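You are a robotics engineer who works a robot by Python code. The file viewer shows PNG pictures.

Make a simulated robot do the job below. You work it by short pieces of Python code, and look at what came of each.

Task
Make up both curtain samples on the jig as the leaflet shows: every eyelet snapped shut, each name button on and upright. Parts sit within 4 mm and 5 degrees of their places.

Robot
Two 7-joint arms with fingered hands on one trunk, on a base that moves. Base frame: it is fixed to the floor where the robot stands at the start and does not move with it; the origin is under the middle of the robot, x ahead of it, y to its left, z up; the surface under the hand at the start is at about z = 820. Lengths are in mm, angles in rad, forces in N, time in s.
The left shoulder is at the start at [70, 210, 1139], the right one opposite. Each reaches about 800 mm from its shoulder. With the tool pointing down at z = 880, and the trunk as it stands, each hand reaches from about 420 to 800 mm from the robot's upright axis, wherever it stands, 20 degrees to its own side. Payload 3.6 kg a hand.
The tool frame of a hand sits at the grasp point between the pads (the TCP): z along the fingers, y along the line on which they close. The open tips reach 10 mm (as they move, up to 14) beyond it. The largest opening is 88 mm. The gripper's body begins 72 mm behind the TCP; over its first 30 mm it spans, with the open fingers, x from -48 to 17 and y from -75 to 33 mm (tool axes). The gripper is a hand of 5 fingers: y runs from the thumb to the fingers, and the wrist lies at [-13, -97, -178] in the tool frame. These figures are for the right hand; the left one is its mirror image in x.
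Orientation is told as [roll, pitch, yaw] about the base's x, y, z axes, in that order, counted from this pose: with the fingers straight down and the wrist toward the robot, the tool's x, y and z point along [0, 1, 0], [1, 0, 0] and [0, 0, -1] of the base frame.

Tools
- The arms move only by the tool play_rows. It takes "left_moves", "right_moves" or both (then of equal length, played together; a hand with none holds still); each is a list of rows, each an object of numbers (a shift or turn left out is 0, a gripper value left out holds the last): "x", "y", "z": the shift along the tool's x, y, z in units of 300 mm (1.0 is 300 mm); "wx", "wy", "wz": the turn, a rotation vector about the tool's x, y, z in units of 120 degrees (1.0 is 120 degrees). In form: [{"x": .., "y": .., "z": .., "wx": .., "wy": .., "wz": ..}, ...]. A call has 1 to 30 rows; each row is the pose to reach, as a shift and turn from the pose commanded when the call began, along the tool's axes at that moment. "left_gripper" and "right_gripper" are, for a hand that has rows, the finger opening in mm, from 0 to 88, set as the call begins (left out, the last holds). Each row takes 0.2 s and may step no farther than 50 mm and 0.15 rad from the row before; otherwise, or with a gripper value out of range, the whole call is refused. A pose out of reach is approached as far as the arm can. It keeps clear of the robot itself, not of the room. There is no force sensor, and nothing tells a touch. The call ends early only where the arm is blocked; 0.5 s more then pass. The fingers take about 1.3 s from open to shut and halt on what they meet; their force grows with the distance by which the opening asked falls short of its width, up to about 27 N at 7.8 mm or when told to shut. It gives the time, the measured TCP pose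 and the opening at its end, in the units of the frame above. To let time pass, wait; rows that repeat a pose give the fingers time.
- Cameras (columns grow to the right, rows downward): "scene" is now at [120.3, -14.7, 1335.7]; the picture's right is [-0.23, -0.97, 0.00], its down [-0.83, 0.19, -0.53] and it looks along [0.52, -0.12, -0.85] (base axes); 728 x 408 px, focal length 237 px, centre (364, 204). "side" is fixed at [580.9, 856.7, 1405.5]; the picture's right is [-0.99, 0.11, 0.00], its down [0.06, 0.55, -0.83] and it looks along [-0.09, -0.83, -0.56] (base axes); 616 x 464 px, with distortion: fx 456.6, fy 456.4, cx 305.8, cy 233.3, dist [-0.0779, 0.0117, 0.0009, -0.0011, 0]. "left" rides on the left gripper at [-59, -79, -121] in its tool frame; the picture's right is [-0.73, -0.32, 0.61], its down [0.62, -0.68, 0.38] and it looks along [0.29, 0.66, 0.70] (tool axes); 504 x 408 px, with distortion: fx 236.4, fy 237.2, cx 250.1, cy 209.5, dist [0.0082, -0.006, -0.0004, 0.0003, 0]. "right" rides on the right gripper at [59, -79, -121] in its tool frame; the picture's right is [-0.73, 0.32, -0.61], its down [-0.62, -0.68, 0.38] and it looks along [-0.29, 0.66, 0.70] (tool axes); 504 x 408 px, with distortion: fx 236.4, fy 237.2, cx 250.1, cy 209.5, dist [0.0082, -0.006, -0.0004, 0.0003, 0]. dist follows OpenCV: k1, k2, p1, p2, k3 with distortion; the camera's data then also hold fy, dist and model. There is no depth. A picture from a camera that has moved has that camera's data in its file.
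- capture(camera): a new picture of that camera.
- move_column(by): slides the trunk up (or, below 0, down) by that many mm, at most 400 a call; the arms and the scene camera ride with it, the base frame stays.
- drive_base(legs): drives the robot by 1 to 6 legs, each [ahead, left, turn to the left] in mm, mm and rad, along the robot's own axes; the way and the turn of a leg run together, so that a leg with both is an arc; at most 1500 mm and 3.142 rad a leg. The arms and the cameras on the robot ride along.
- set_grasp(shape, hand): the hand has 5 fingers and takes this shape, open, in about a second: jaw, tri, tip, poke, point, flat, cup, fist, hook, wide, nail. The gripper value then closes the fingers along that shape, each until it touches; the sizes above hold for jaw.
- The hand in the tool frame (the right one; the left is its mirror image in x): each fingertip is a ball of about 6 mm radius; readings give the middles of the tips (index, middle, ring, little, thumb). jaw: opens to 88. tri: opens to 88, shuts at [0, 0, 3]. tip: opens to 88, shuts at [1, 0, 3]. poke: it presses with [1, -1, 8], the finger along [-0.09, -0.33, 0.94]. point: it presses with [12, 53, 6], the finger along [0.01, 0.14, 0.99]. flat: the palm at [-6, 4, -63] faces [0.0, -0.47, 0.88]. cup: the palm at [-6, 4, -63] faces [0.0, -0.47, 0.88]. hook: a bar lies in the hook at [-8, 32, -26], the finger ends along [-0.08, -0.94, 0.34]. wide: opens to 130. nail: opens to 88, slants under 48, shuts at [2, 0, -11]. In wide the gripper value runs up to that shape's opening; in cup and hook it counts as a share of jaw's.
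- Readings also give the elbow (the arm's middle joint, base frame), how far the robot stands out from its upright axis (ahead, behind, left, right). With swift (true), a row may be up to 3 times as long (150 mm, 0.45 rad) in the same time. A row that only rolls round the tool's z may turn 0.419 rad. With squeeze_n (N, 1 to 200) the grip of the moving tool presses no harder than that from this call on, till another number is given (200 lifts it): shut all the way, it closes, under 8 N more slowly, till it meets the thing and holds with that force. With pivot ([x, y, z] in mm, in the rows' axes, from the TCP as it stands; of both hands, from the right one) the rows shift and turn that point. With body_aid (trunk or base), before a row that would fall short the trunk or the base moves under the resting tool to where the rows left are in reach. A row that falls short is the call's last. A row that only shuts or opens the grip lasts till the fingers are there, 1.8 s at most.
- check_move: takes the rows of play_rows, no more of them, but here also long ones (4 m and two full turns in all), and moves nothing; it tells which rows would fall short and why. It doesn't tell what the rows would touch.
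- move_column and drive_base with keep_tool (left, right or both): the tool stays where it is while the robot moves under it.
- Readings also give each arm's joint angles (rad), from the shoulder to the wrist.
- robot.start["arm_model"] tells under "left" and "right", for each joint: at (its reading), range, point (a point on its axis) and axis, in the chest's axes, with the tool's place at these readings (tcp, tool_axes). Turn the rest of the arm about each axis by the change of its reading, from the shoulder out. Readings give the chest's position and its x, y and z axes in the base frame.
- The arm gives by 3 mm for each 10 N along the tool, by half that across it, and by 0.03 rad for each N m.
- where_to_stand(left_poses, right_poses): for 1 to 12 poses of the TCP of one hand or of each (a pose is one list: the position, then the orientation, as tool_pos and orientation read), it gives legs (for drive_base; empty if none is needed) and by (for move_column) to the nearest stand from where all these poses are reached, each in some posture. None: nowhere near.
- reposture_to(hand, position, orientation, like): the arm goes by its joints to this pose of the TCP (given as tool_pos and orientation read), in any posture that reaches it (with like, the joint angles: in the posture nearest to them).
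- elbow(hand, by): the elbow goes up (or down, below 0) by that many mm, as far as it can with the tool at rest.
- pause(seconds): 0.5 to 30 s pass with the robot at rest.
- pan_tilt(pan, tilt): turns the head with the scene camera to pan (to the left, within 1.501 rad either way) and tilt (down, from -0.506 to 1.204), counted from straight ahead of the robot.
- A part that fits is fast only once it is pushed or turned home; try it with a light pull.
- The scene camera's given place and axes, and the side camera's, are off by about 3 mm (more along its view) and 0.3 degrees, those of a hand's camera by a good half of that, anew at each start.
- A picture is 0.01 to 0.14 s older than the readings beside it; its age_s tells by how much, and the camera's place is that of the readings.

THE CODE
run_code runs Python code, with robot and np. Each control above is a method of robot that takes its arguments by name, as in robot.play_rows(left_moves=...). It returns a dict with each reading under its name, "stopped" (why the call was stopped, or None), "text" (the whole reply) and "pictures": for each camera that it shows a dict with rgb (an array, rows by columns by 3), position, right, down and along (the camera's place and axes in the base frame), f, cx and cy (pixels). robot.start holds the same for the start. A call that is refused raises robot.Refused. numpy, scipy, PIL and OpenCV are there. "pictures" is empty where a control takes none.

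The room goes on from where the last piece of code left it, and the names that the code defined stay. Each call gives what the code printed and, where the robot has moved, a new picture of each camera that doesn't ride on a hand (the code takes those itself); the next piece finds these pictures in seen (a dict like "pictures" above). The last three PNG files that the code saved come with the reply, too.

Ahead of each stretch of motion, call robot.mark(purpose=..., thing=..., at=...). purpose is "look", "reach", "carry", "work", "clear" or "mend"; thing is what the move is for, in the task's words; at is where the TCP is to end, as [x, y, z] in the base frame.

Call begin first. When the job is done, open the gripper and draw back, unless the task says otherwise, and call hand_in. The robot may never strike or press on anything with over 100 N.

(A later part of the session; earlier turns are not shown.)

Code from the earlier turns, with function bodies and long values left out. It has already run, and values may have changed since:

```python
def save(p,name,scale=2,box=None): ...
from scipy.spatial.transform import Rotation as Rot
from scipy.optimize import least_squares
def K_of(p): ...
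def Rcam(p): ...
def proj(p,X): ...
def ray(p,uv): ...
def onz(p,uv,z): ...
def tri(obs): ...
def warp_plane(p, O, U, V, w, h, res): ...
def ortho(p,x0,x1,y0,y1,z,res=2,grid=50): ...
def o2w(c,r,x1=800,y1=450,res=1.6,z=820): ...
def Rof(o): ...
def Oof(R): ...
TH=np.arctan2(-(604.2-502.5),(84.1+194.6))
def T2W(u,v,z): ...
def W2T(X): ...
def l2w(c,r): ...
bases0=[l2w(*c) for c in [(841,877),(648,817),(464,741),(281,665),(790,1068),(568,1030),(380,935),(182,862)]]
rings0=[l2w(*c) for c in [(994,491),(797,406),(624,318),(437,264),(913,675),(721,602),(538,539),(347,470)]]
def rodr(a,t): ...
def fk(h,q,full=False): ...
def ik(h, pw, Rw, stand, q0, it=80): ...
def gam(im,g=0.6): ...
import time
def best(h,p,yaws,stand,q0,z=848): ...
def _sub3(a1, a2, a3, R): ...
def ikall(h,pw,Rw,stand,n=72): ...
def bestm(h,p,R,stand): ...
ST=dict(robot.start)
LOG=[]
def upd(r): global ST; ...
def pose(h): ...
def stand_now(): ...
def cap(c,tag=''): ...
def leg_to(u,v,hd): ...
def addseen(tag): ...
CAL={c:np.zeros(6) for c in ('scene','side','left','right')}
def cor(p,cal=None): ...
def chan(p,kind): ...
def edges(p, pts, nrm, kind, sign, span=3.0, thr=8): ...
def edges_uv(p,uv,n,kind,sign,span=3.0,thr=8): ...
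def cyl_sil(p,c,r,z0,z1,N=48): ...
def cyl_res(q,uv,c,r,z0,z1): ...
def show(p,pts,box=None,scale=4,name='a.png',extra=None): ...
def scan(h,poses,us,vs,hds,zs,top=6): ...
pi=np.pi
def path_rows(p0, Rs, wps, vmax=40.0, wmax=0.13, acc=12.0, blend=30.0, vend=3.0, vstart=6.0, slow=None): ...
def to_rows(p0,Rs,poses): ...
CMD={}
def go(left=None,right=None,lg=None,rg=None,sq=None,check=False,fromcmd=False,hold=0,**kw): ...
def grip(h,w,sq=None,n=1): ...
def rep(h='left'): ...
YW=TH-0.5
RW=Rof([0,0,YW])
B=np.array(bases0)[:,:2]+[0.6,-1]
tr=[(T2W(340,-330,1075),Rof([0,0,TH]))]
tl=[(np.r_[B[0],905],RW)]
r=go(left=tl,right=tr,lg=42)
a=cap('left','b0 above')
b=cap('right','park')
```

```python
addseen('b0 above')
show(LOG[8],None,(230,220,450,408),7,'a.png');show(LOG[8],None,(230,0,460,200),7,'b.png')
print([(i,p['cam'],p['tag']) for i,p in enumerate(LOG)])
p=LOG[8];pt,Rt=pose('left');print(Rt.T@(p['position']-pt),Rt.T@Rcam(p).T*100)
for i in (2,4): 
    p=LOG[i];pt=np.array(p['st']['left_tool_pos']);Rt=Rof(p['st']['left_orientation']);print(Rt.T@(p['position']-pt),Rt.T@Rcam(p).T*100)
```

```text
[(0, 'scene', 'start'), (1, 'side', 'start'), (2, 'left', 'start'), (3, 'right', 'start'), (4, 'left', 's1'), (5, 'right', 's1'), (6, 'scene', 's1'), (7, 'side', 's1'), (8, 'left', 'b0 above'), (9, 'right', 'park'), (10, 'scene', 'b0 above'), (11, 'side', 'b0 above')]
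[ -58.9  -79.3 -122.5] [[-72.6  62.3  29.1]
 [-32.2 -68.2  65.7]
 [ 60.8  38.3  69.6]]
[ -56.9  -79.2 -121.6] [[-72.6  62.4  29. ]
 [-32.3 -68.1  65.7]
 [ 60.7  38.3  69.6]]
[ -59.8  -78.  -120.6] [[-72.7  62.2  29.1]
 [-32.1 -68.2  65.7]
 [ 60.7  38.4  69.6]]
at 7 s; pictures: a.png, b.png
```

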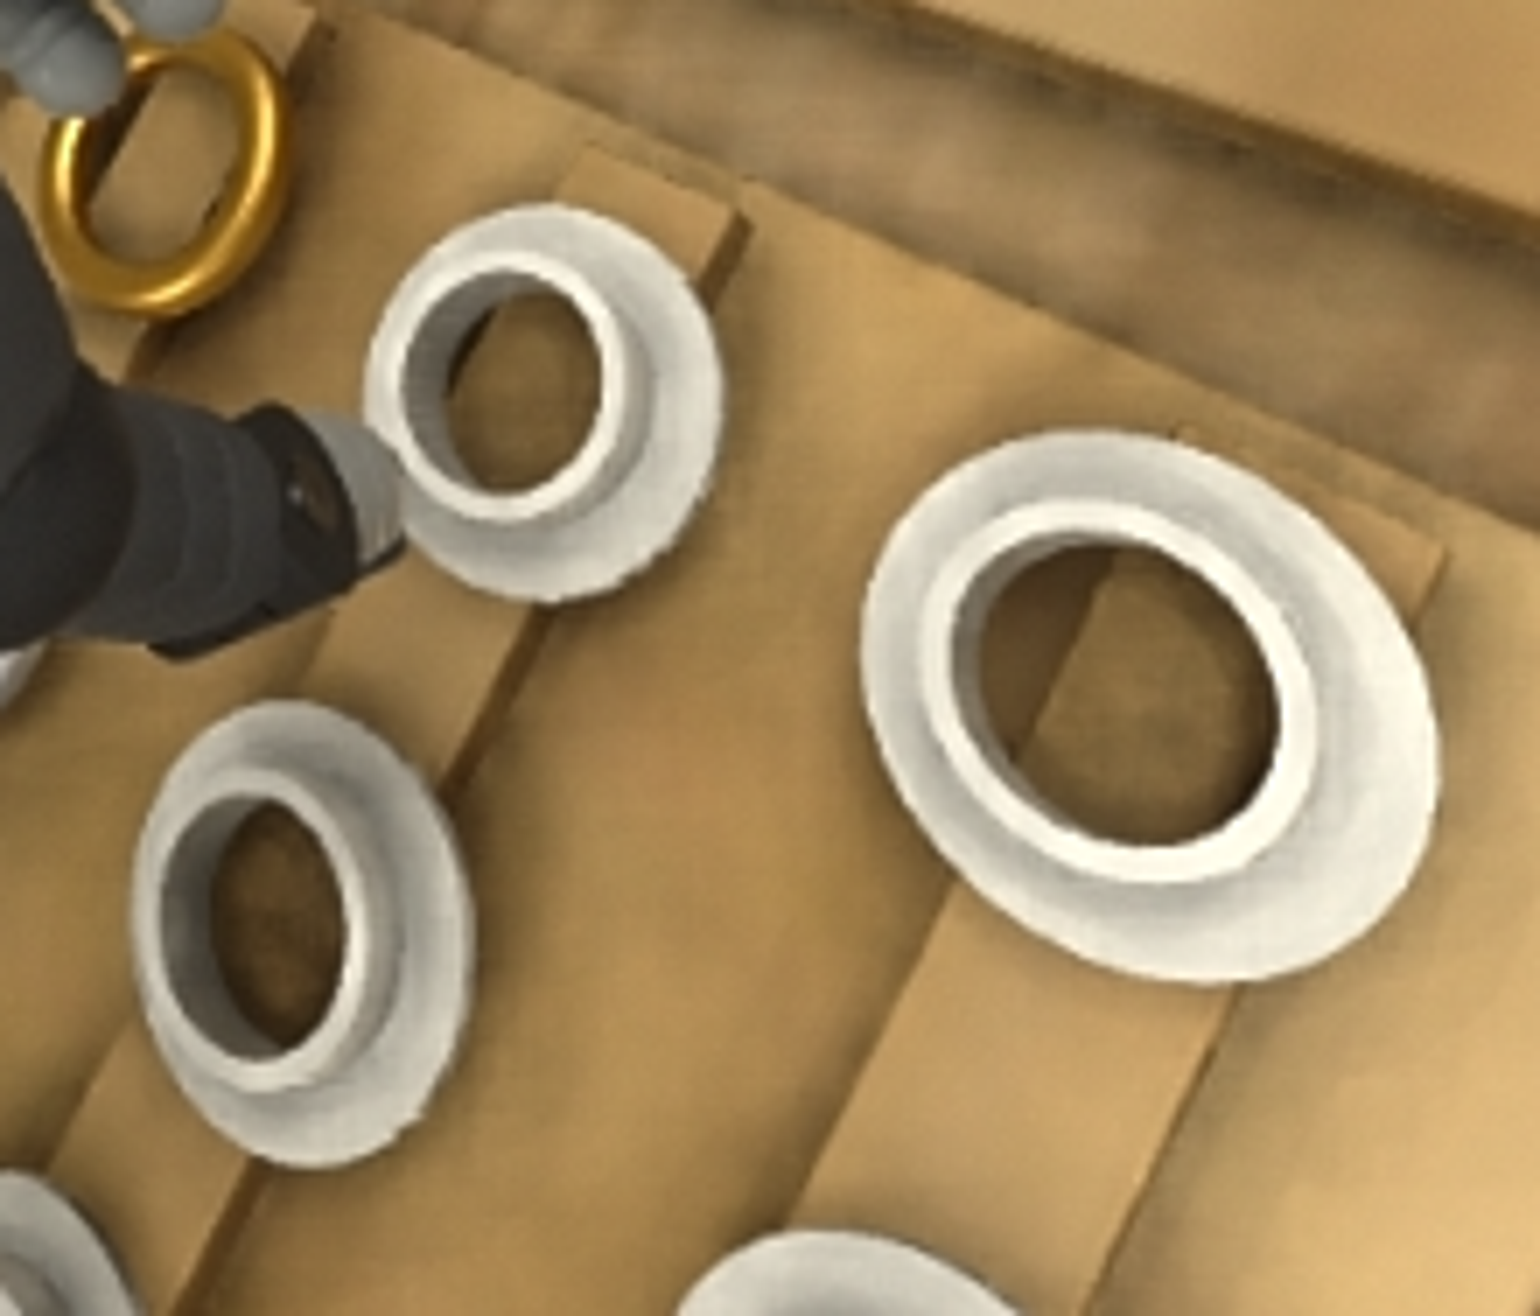

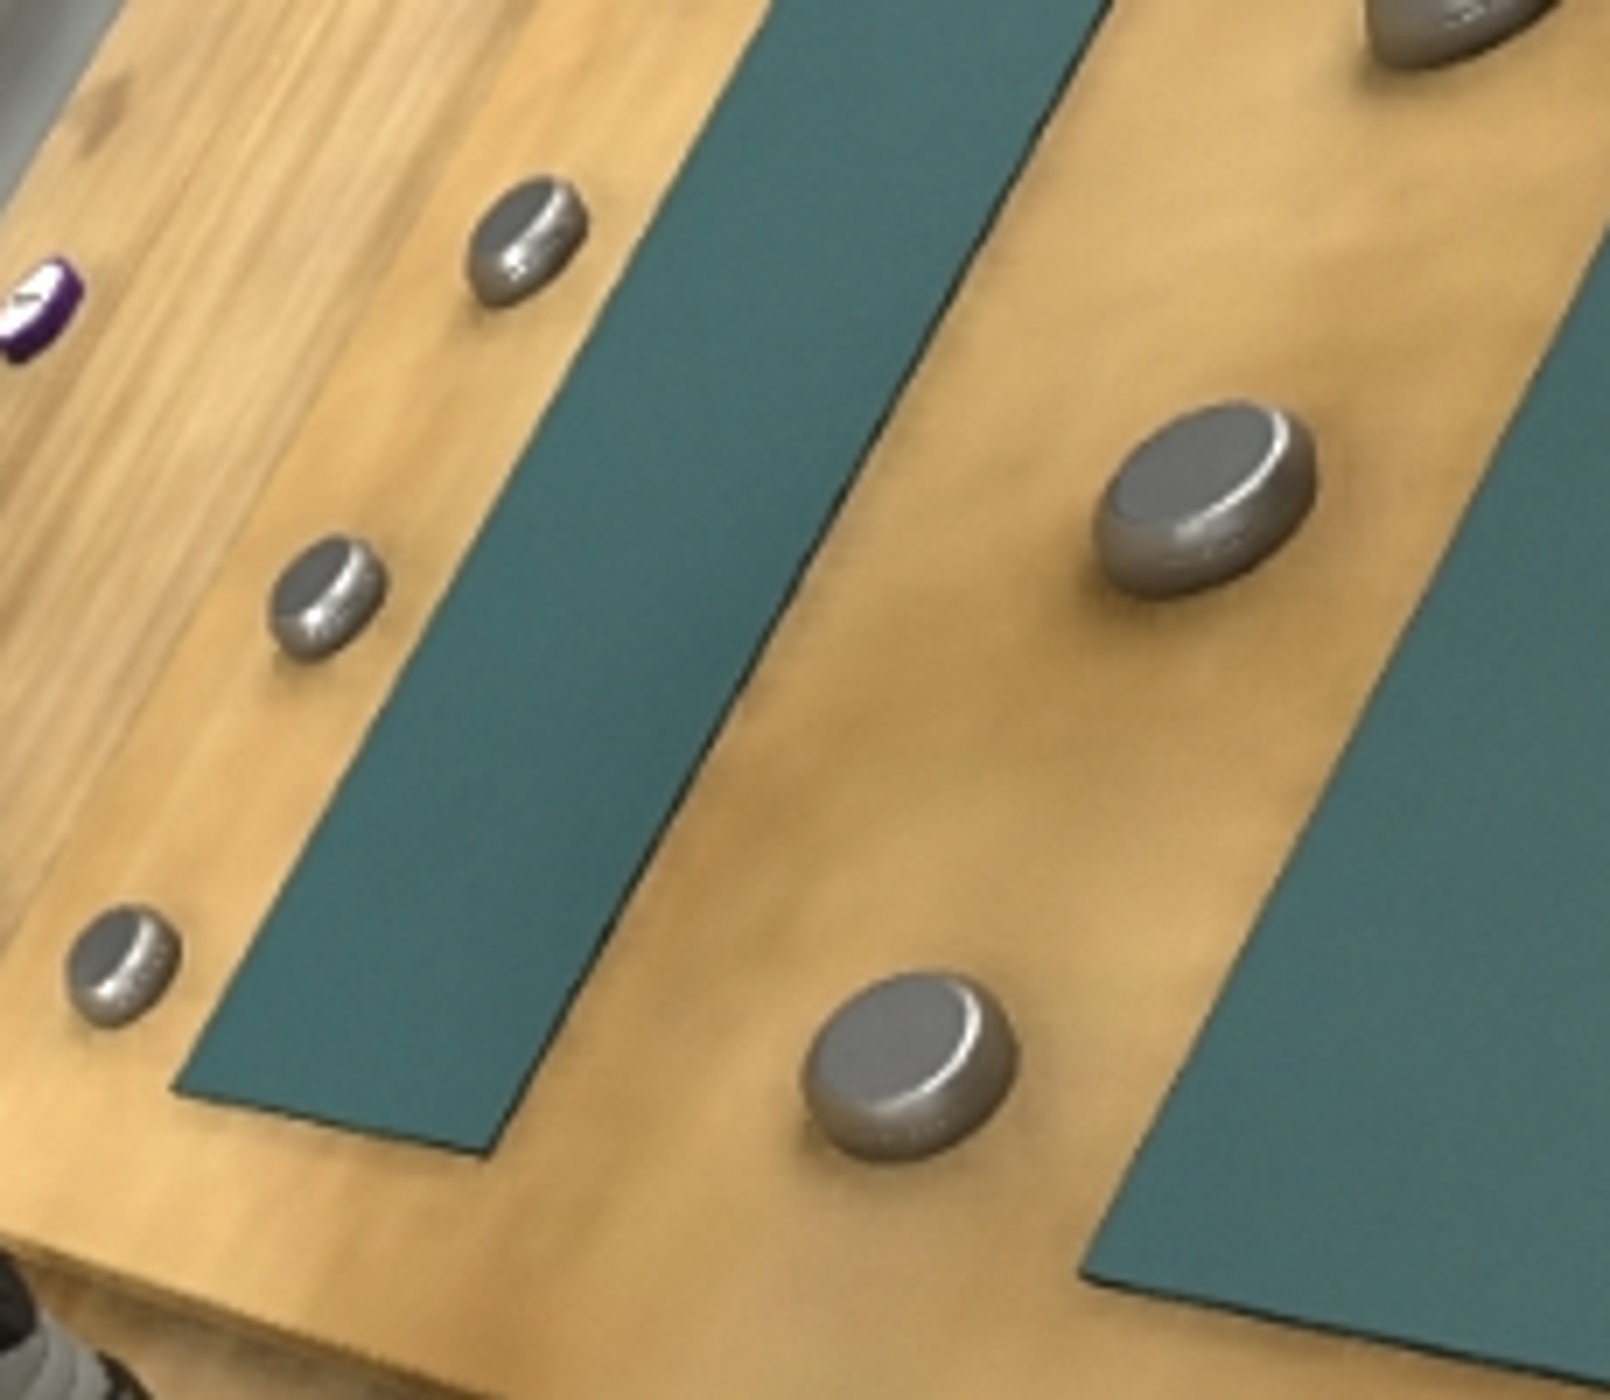

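```python
G=dict(ju=568.,jv=137.5,jth=TH,pitch=85.,row=160.,zj=837.,mt=1.0,m0=-29.,m1=-104.,mw=148.,pr=11.5,ph=8.,ptr=8.5,pch=4.,zf=838.,fr=23.,ft=1.5,bh=8.,bri=11.8,zr=839.,rR=19.3,rt=3.7)
for j in range(8):
    G['bx%d'%j],G['by%d'%j]=B[j];G['rx%d'%j],G['ry%d'%j]=rings0[j][:2]+[0.6,-1]
GOLD=[1,2,4,7]
def J2W(g,a,b,z):
    c,s=np.cos(g['jth']),np.sin(g['jth']);o=T2W(g['ju'],g['jv'],0);return np.array([o[0]+c*a-s*b,o[1]+s*a+c*b,z])
def pegxy(g,k): return J2W(g,-g['row']*(k//4),g['pitch']*(1.5-k%4),0)[:2]
def prof(g,f):
    k,j=f
    if k=='peg': z=g['zj'];return pegxy(g,j),np.array([[g['pr'],z],[g['pr'],z+g['ph']-g['pch']],[g['ptr'],z+g['ph']]])
    if k=='fl': return np.array([g['bx%d'%j],g['by%d'%j]]),np.array([[g['fr'],g['zf']-g['ft']],[g['fr'],g['zf']]])
    if k=='bore': return np.array([g['bx%d'%j],g['by%d'%j]]),np.array([[g['bri'],g['zf']+g['bh']]])
    if k=='ring':
        a=np.linspace(-1.4,1.4,15);return np.array([g['rx%d'%j],g['ry%d'%j]]),np.c_[g['rR']+g['rt']*np.cos(a),g['zr']+g['rt']*np.sin(a)]
def rev_res(o,d,c,pf):
    t=(pf[:,1][None,:]-o[2])/d[:,2:3];X=o[:2]+t[...,None]*d[:,None,:2]-c
    return (np.linalg.norm(X,axis=2)-pf[:,0]).min(1)
def rev_sil(o,c,pf,N=40):
    a=np.linspace(0,2*np.pi,N,endpoint=False);n=np.c_[np.cos(a),np.sin(a),0*a]
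    sl=((np.array(c)-o[:2])@n[:,:2].T+pf[0,0])/(o[2]-pf[:,1].mean())
    k=(pf[:,0][None,:]+sl[:,None]*pf[:,1][None,:]).argmax(1)
    pts=np.c_[np.array(c)+pf[k,0][:,None]*n[:,:2],pf[k,1]];return pts,n
def matedge(g,j,o):
    m,e=divmod(j,4);a0,a1=g['m0']-g['row']*m,g['m1']-g['row']*m;w=g['mw']
    (a,b),(c,d)=[((a0,w),(a0,-w)),((a0,-w),(a1,-w)),((a1,-w),(a1,w)),((a1,w),(a0,w))][e]
    A,Bq=J2W(g,a,b,0),J2W(g,c,d,0);t=(Bq-A)/np.linalg.norm(Bq-A);n=np.array([-t[1],t[0],0])
    z=g['zj']+(0 if (o-A)@n>0 else g['mt']);A[2]=Bq[2]=z;return A,Bq,n
def fres(g,f,o,d):
    if f[0]=='mat':
        A,Bq,n=matedge(g,f[1],o);N=np.cross(A-o,Bq-o);N/=np.linalg.norm(N);return d@N*236
    c,pf=prof(g,f);dist=np.linalg.norm(np.r_[c,pf[0,1]]-o);return rev_res(o,d,c,pf)*236/dist*np.sqrt(np.abs(d[:,2]))
def viewcam(p):
    q=dict(p)
    if 'fix' in p: q['position'],R=p['fix'];q['right'],q['down'],q['along']=R;return q
    return cor(p)
def edges_q(q,pts,nrm,kind,sign,span,thr):
    uv=proj(q,pts);tn=proj(q,pts+np.cross([0,0,1],nrm))-uv;d=proj(q,pts+nrm)-uv
    n=np.c_[-tn[:,1],tn[:,0]];n*=np.sign((n*d).sum(1))[:,None];n/=np.linalg.norm(n,axis=1,keepdims=True)+1e-9
    return edges_uv(q,uv,n,kind,sign,span,thr)
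def extract(p,f,span,g=None):
    g=g or G;q=viewcam(p);o=q['position']
    if f[0]=='mat':
        A,Bq,n=matedge(g,f[1],o);t=np.linspace(0.04,0.96,30 if f[1]%2==0 else 14)[:,None];return edges_q(q,A+(Bq-A)*t,np.tile(n,(len(t),1)),'red',1,span,15)
    c,pf=prof(g,f);pts,n=rev_sil(o,c,pf)
    if f[0]=='peg': return edges_q(q,pts,n,'yel',1,span,6)
    if f[0]=='fl':
        if (o[2]-pf[0,1])/np.linalg.norm(o[:2]-c)<1.3:
            k=((c-o[:2])/np.linalg.norm(c-o[:2]))@n[:,:2].T<0.6;pts,n=pts[k],n[k]
        return edges_q(q,pts,n,'white',-1,span,15)
    if f[0]=='bore': return edges_q(q,pts,n,'lum',1,span,15)
    if f[0]=='ring': return edges_q(q,pts,n,'yel',-1 if f[1] in GOLD else 1,span,6)
ALLF=[('mat',j) for j in range(8)]+[(k,j) for k in ('peg','fl','bore','ring') for j in range(8)]
def getobs(p,feats,span,tol):
    q=viewcam(p);out=[];Rq=Rcam(q)
    for f in feats:
        uv=extract(p,f,span)
        if len(uv)<7: continue
        d=ray(q,uv);r=fres(G,f,q['position'],d);k=np.abs(r)*p['f']/236<tol
        if k.sum()>=(7 if f[0]=='mat' else 14): out.append((f,uv[k],d[k]@Rq.T))
    return out
def locate(p,feats,spans=((4,5),(2.5,2),(1.5,0.8)),verbose=True):
    p.pop('fix',None);q0=cor(p);o0,R0c=q0['position'],Rcam(q0)
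    x=np.zeros(6)
    for span,tol in spans:
        ob=getobs(p,feats,span,tol)
        def F(x):
            o=o0+x[:3];R=Rot.from_rotvec(x[3:]*1e-3).as_matrix()@R0c
            return np.concatenate([fres(G,f,o,d@R)/0.4 for f,uv,d in ob]+[x[:3]/1.5,x[3:]/3])
        s=least_squares(F,x,loss='soft_l1');x=s.x;p['fix']=(o0+x[:3],Rot.from_rotvec(x[3:]*1e-3).as_matrix()@R0c)
    p['ob']=ob
    if verbose: print(p['cam'],p['tag'],'feats',len(ob),'dx',x,'rms px %.2f'%(np.std(s.fun)*0.4))
    return x
for i in (0,1,2,3,4,5,8,9,10): 
    locate(LOG[i],[f for f in ALLF if not(f[0] in('bore','ring') and LOG[i]['cam']=='scene')],spans=((5,6),(3,3)))
show(LOG[8],np.vstack([o[1] for o in LOG[8]['ob']]),(100,0,504,408),3.5,'a.png')
show(LOG[10],np.vstack([o[1] for o in LOG[10]['ob']]),(60,130,400,300),4.5,'b.png')
```

```text
scene start feats 24 dx [ -4.5   5.9  -6.2 -12.2  -6.7  -1.7] rms px 0.55
side start feats 39 dx [  1.3  -3.1   9.7  12.3  -2.5 -10. ] rms px 0.42
left start feats 26 dx [ -6.6  -4.3  -5.  -11.3  18.6   2.5] rms px 0.81
right start feats 7 dx [  3.    1.    0.9   2.3  -5.7 -11.5] rms px 0.68
left s1 feats 29 dx [ -9.3  -5.6  -4.2  -5.7  30.  -10.8] rms px 0.75
right s1 feats 7 dx [  1.7  -0.3  -1.6  -7.7  -4.2 -11.6] rms px 0.63
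left b0 above feats 22 dx [ -0.5  -1.6  -3.7   4.7  16.5 -11.7] rms px 0.92
right park feats 2 dx [  0.    2.8   1.9   2.4   2.6 -14.3] rms px 0.45
scene b0 above feats 24 dx [ -5.1   6.   -7.1 -12.7  -0.8  -5.4] rms px 0.58
at 7 s; pictures: a.png, b.png
```

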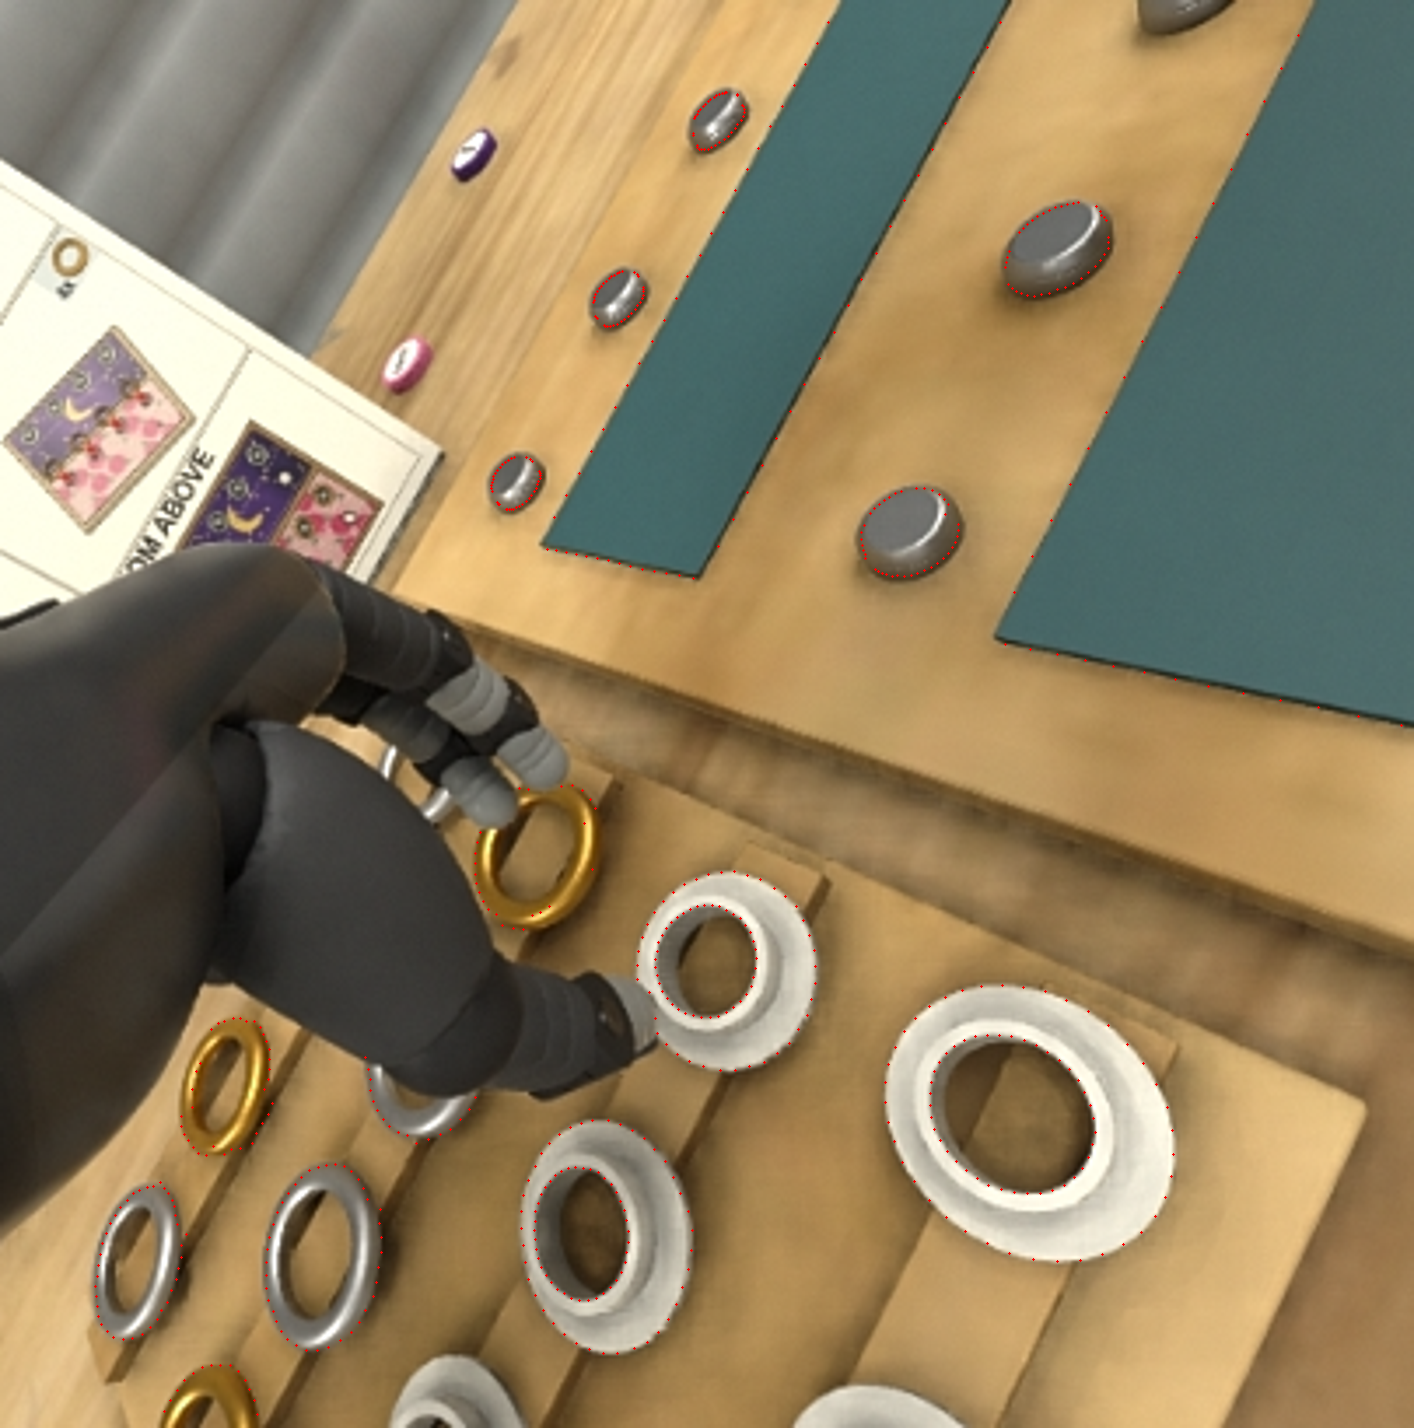

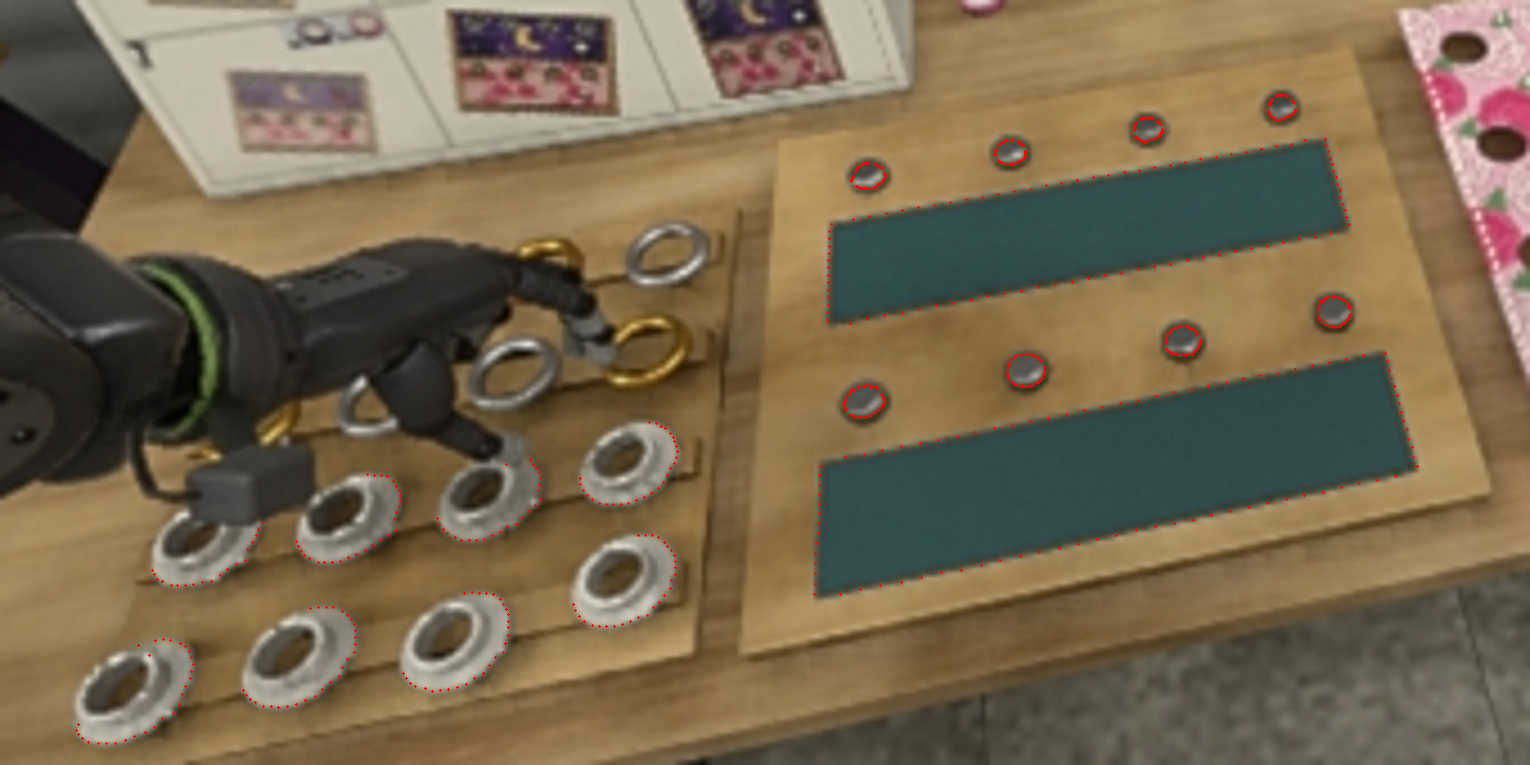

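```python
_chan=chan
def chan(p,kind):
    if kind=='rb': a=p['rgb'].astype(float);return a[...,0]-a[...,2]
    return _chan(p,kind)
def extract(p,f,span,g=None):
    g=g or G;q=viewcam(p);o=q['position']
    if f[0]=='mat':
        A,Bq,n=matedge(g,f[1],o);t=np.linspace(0.04,0.96,30 if f[1]%2==0 else 14)[:,None];return edges_q(q,A+(Bq-A)*t,np.tile(n,(len(t),1)),'red',1,span,15)
    c,pf=prof(g,f);pts,n=rev_sil(o,c,pf)
    if f[0]=='peg': return edges_q(q,pts,n,'red',1,span,10)
    if f[0]=='fl':
        if (o[2]-pf[0,1])/np.linalg.norm(o[:2]-c)<1.3:
            k=((c-o[:2])/np.linalg.norm(c-o[:2]))@n[:,:2].T<0.6;pts,n=pts[k],n[k]
        return edges_q(q,pts,n,'white',-1,span,15)
    if f[0]=='bore': return edges_q(q,pts,n,'lum',1,span,15)
    if f[0]=='ring': return edges_q(q,pts,n,'white' if f[1] in GOLD else 'rb',1,span,8)
from scipy.sparse import lil_matrix
def BA(idx,keys,prior={},sp=1.0,sr=2.0):
    cams=list(CAL);nk=len(keys);x0=np.r_[[G[k] for k in keys],np.concatenate([CAL[c] for c in cams]),np.zeros(6*len(idx))]
    base=[]
    for n,i in enumerate(idx):
        p=LOG[i];q=cor(p);o,R=p['fix'];x0[nk+24+6*n:nk+30+6*n]=np.r_[o-q['position'],Rot.from_matrix(R@Rcam(q).T).as_rotvec()*1e3]
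    sc=np.array([1e3 if k=='jth' else 1 for k in keys]+[1]*(len(x0)-nk));x0=x0*sc
    sig={'scene':[2.5,2.5,4,5,5,5],'side':[2.5,2.5,4,5,5,5],'left':[1.5,1.5,2,3,3,3],'right':[1.5,1.5,2,3,3,3]}
    def cam(x,n):
        p=LOG[idx[n]];k=cams.index(p['cam']);q=cor(p,x[nk+6*k:nk+6*k+6]);e=x[nk+24+6*n:nk+30+6*n]
        return q['position']+e[:3],Rot.from_rotvec(e[3:]*1e-3).as_matrix()@Rcam(q),e
    def rob(r): return np.sign(r)*np.sqrt(2*(np.sqrt(1+r*r)-1))
    def view(x,n,g):
        o,R,e=cam(x,n);p=LOG[idx[n]];w=1 if p['cam']=='left' else 0.6
        s=0.02 if p['cam']=='side' else 1
        return np.concatenate([rob(fres(g,f,o,d@R)/0.25)*w*0.5 for f,uv,d in p['ob']]+[e[:3]/sp/s,e[3:]/sr/s])
    def gof(x): g=dict(G);g.update(zip(keys,(x/sc)[:nk]));return g
    def pri(x,g): return np.r_[np.concatenate([x[nk+6*k:nk+6*k+6]/sig[c] for k,c in enumerate(cams)]),[(g[k]-m)/s for k,(m,s) in prior.items()]]
    def F(x): g=gof(x);return np.concatenate([view(x,n,g) for n in range(len(idx))]+[pri(x,g)])
    g=gof(x0);ln=[len(view(x0,n,g)) for n in range(len(idx))];off=np.r_[0,np.cumsum(ln)];M=len(F(x0))
    def Jac(x):
        f0=F(x);J=np.zeros((M,len(x)));h=1e-3
        for k in range(nk+24): xx=x.copy();xx[k]+=h;J[:,k]=(F(xx)-f0)/h
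        g=gof(x)
        for n in range(len(idx)):
            for k in range(nk+24+6*n,nk+30+6*n): xx=x.copy();xx[k]+=h;J[off[n]:off[n+1],k]=(view(xx,n,g)-f0[off[n]:off[n+1]])/h
        return J
    s=least_squares(F,x0,Jac,max_nfev=10);x=s.x
    fx=[cam(x,n) for n in range(len(idx))]
    G.update(gof(x))
    for k,c in enumerate(cams): CAL[c]=x[nk+6*k:nk+6*k+6].copy()
    for n,i in enumerate(idx): LOG[i]['fix']=fx[n][:2];LOG[i]['e']=fx[n][2];LOG[i]['rms']=np.std(s.fun[off[n]:off[n+1]])
    return s
idx=[0,1,2,3,4,5,6,8,9,10];LOG[6]['fix']=(cor(LOG[6])['position'],Rcam(cor(LOG[6])))
def featsfor(p): return [f for f in ALLF if not(f[0] in('bore','ring') and p['cam']=='scene')]
keys=list(G);PRI={'pitch':(85,0.3),'pch':(4,2),'mt':(1,1),'ft':(1.5,1),'rt':(3.7,1)}
for j in range(8): PRI.update({k%j:(G[k%j],10) for k in('bx%d','by%d','rx%d','ry%d')})
t=time.time()
for span,tol in ((4,4),(2.5,2),(1.5,1)):
    for i in idx: LOG[i]['ob']=getobs(LOG[i],featsfor(LOG[i]),span,tol)
    s=BA(idx,keys,PRI);print(s.cost,time.time()-t)
def repBA(idx):
    print({k:round(float(v),4 if k=='jth' else 2) for k,v in G.items()});print(CAL)
    for i in idx: print(i,LOG[i]['cam'],LOG[i]['tag'],LOG[i]['e'],round(LOG[i]['rms'],2),len(LOG[i]['ob']))
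repBA(idx)
```

```text
889.0124945496257 10.597082138061523
324.30514015209855 23.78441309928894
159.48469508711275 35.34434247016907
{'ju': 567.5, 'jv': 135.17, 'jth': -0.3458, 'pitch': 84.98, 'row': 160.12, 'zj': 835.1, 'mt': 1.88, 'm0': -30.05, 'm1': -103.89, 'mw': 149.85, 'pr': 12.27, 'ph': 9.25, 'ptr': 9.6, 'pch': 3.62, 'zf': 836.83, 'fr': 23.01, 'ft': 1.03, 'bh': 7.9, 'bri': 12.75, 'zr': 836.17, 'rR': 18.77, 'rt': 4.23, 'bx0': 504.49, 'by0': 220.91, 'rx0': 630.91, 'ry0': 170.55, 'bx1': 523.79, 'by1': 284.63, 'rx1': 659.11, 'ry1': 235.49, 'bx2': 549.33, 'by2': 345.16, 'rx2': 687.53, 'ry2': 292.3, 'bx3': 573.75, 'by3': 405.82, 'rx3': 704.99, 'ry3': 354.45, 'bx4': 441.34, 'by4': 237.53, 'rx4': 575.92, 'ry4': 194.88, 'bx5': 453.71, 'by5': 310.68, 'rx5': 594.21, 'ry5': 260.51, 'bx6': 485.02, 'by6': 372.99, 'rx6': 614.63, 'ry6': 320.95, 'bx7': 508.6, 'by7': 438.33, 'rx7': 637.47, 'ry7': 383.26}
{'scene': array([-0.2,  1.2, -2.4,  2.3, -3.7,  1.5]), 'side': array([-0.7,  0.9,  1.1,  2.2, -3.4, -1.7]), 'left': array([ 1.1,  1.5,  0.4,  2.6, -0.5, -0.7]), 'right': array([ 1.8, -1.5,  0.2, -2.3, -1.9, -1.5])}
0 scene start [ 0.  -0.   0.  -0.1 -0.5  0.5] 0.16 24
1 side start [ 0.  0. -0.  0. -0. -0.] 0.12 39
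2 left start [ 0.2 -0.6 -0.4  0.6 -0.4  0.5] 0.34 26
3 right start [-0.  -0.2  0.1  0.3 -0.3  0.1] 0.13 6
4 left s1 [-0.5  0.7  0.5  0.4 -0.5 -1. ] 0.26 29
5 right s1 [ 0.7 -0.5  0.3 -0.6 -1.  -0.3] 0.16 7
6 scene s1 [-0.1  0.1  0.   0.2 -0.1 -0.1] 0.15 24
8 left b0 above [ 0.3  0.2 -0.6  0.1  0.6  0.3] 0.25 21
9 right park [ 0.1  0.3  0.3 -0.7  0.5 -0.4] 0.12 2
10 scene b0 above [-0.1  0.1 -0.   0.3  0.  -0.2] 0.15 24
at 7 s; pictures: none, as the robot has not moved
```

```python
def circ(c,r,z,N=60):
    a=np.linspace(0,2*np.pi,N,endpoint=False);n=np.c_[np.cos(a),np.sin(a),0*a];return np.array([c[0],c[1],z])+r*n,n
def bxy(j): return np.array([G['bx%d'%j],G['by%d'%j]])
def rxy(j): return np.array([G['rx%d'%j],G['ry%d'%j]])
q=viewcam(LOG[8]);o=q['position']
for j in (0,1,4):
    c=bxy(j);pts,n=circ(c,12.75,835);dr=(c-o[:2])/np.linalg.norm(c-o[:2]);k=n[:,:2]@dr>0.6
    uv=edges_q(q,pts[k],n[k],'rb',-1,3,4);d=ray(q,uv)
    s=least_squares(lambda x:rev_res(o,d,c,np.array([[12.75,x[0]]])),[835.],loss='soft_l1',f_scale=0.2);print(j,'bottom z',s.x,len(uv))
    pts,n=circ(c,15.2,G['zf']+G['bh']);uv=edges_q(q,pts,n,'lum',-1,1.5,6);d=ray(q,uv)
    print('  outer top r',np.median(rev_res(o,d,c,np.array([[0,G['zf']+G['bh']]]))),len(uv))
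pl=np.vstack([proj(q,circ(bxy(j),r_,z)[0]) for j in(0,1,4) for r_,z in((15,844.7),(15,836.8))])
pl2=np.vstack([proj(q,circ(bxy(j),r_,z)[0]) for j in(0,1,4) for r_,z in((12.75,835),)])
show(LOG[8],pl,(240,240,440,395),8,'a.png',pl2)
show(LOG[8],np.vstack([o_[1] for o_ in LOG[8]['ob']]),(115,215,290,408),7,'b.png')
```

```text
0 bottom z [832.5] 17
  outer top r 15.44385745336998 58
1 bottom z [833.9] 15
  outer top r 15.520269956087654 52
4 bottom z [834.3] 16
  outer top r 15.484771051349782 60
at 7 s; pictures: a.png, b.png
```

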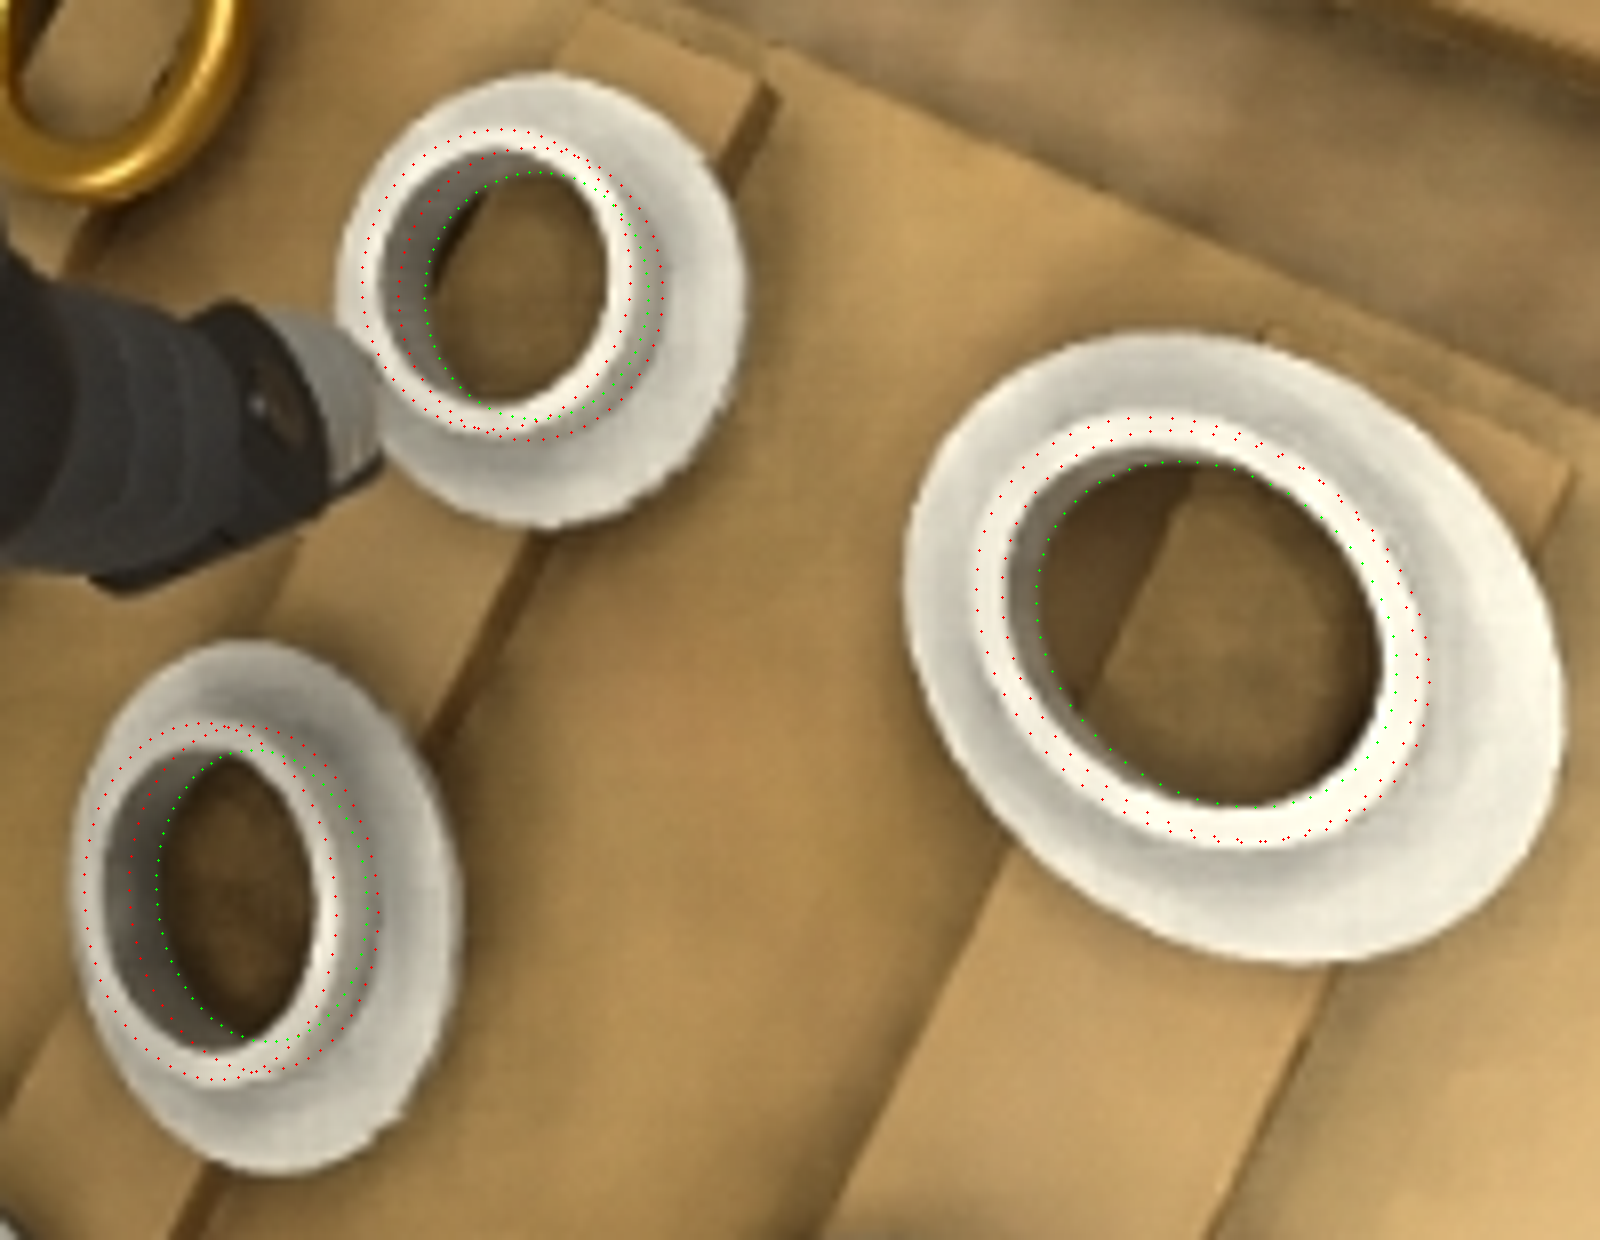

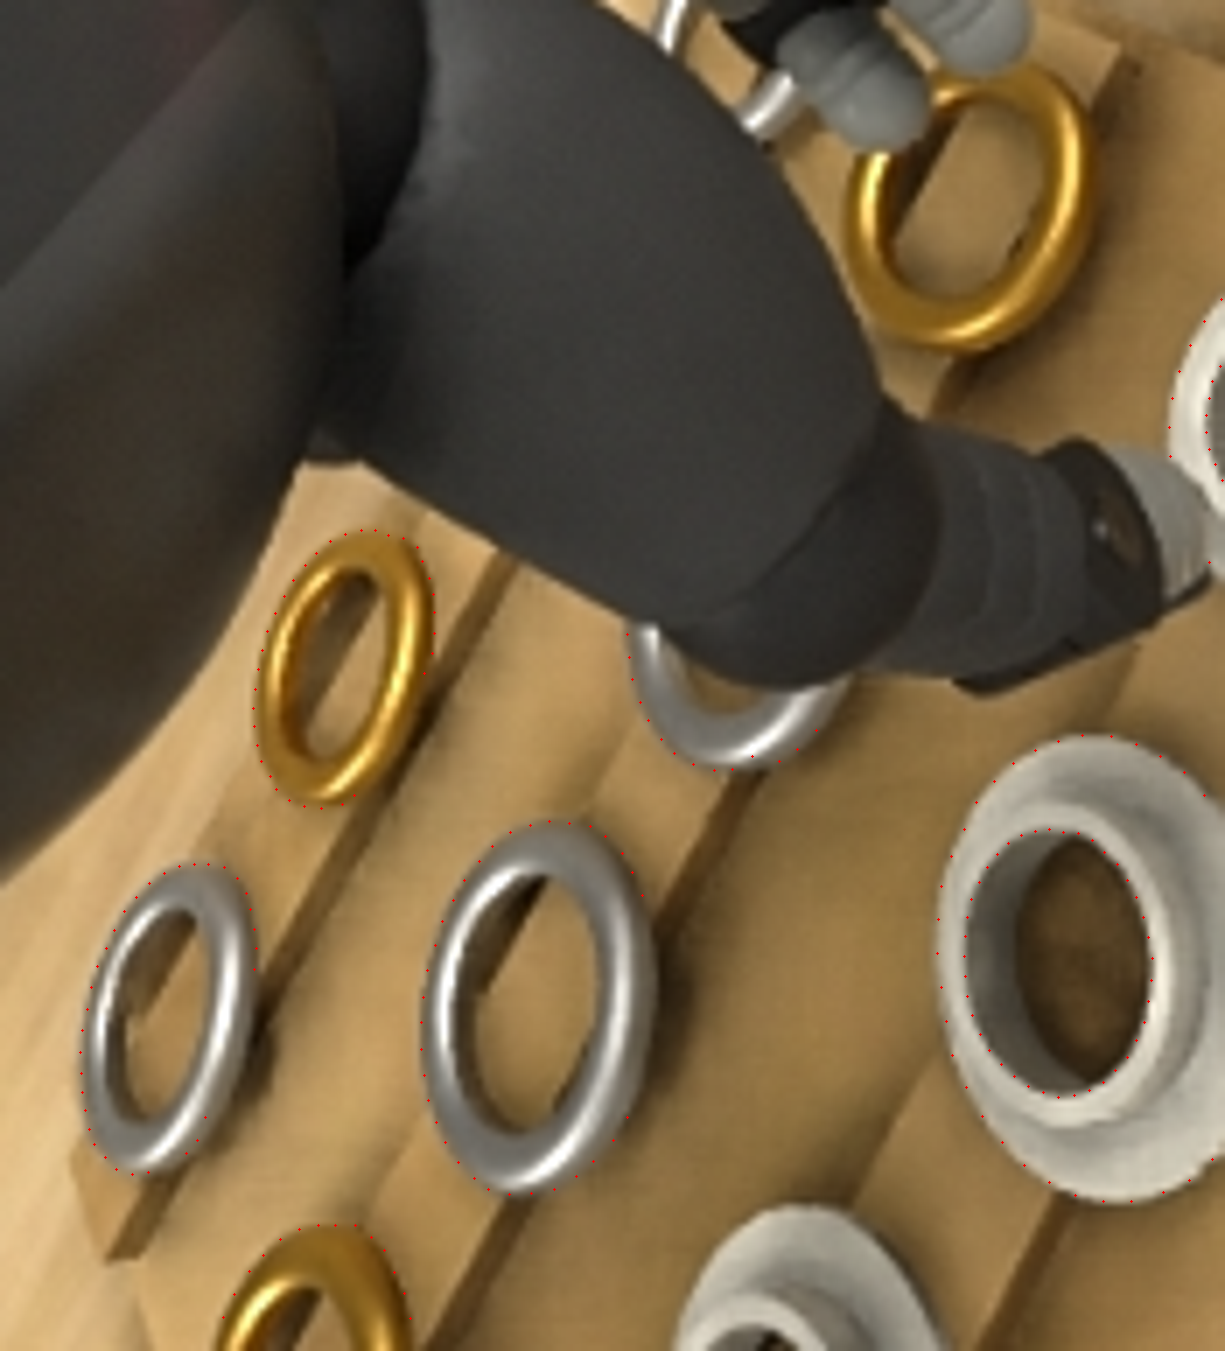

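```python
def camtool(h):
    # nominal camera pose in the tool frame, mean of the readings so far
    ps=[];Rs=[]
    for p in LOG:
        if p['cam']==h:
            pt=np.array(p['st'][h+'_tool_pos']);Rt=Rof(p['st'][h+'_orientation']);ps.append(Rt.T@(p['position']-pt));Rs.append(Rcam(p)@Rt)
    return np.mean(ps,0),Rot.from_matrix(Rs).mean().as_matrix()
CT={}
def setCT(h,pos):
    _,R=camtool(h);c=CAL[h];CT[h]=(np.array(pos,float)+R.T@c[:3],Rot.from_rotvec(c[3:]*1e-3).as_matrix()@R)
setCT('left',[-59,-79,-121]);print(CT)
def tool_from(p):
    o,R=p['fix'];c,Rc=CT[p['cam']];Rt=R.T@Rc;return o-Rt@c,Rt
def ballpts(q,X,r=6,N=24):
    d=X-q['position'];d/=np.linalg.norm(d);a=np.cross(d,[0.1,0.2,1]);a/=np.linalg.norm(a);b=np.cross(d,a);t=np.linspace(0,2*np.pi,N,endpoint=False)[:,None]
    return proj(q,X+r*(np.cos(t)*a+np.sin(t)*b))
for i in (2,4,8):
    p=LOG[i];pt,Rt=tool_from(p);print(i,pt,pt-p['st']['left_tool_pos'],(Oof(Rt)-p['st']['left_orientation'])*1e3)
LOG[11]['fix']=LOG[1]['fix']
pt,Rt=tool_from(LOG[8]);tips=np.array(ST['left_fingertips'])[[0,1,4]];TW=pt+tips@Rt.T
show(LOG[8],np.vstack([ballpts(viewcam(LOG[8]),X) for X in TW]),(200,170,310,320),9,'a.png')
show(LOG[11],np.vstack([ballpts(viewcam(LOG[11]),X) for X in TW]),(270,215,340,290),16,'b.png')
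show(LOG[10],np.vstack([ballpts(viewcam(LOG[10]),X) for X in TW]),(150,185,215,245),16,'c.png')
```

```text
{'left': (array([ -58.8,  -80.2, -119.5]), array([[-0.7, -0.3,  0.6],
       [ 0.6, -0.7,  0.4],
       [ 0.3,  0.7,  0.7]]))}
2 [ 429.9  372.9 1085.4] [-0.2  1.4  0.1] [ 0.1  1.3 -0.4]
4 [ 526.   289.7 1085.7] [ 0.2 -0.3  0.1] [-0.1  0.3  0.5]
8 [505.8 218.8 905.6] [0.2 0.5 1. ] [ 0.5 -0.6  0.3]
at 7 s; pictures: a.png, b.png, c.png
```

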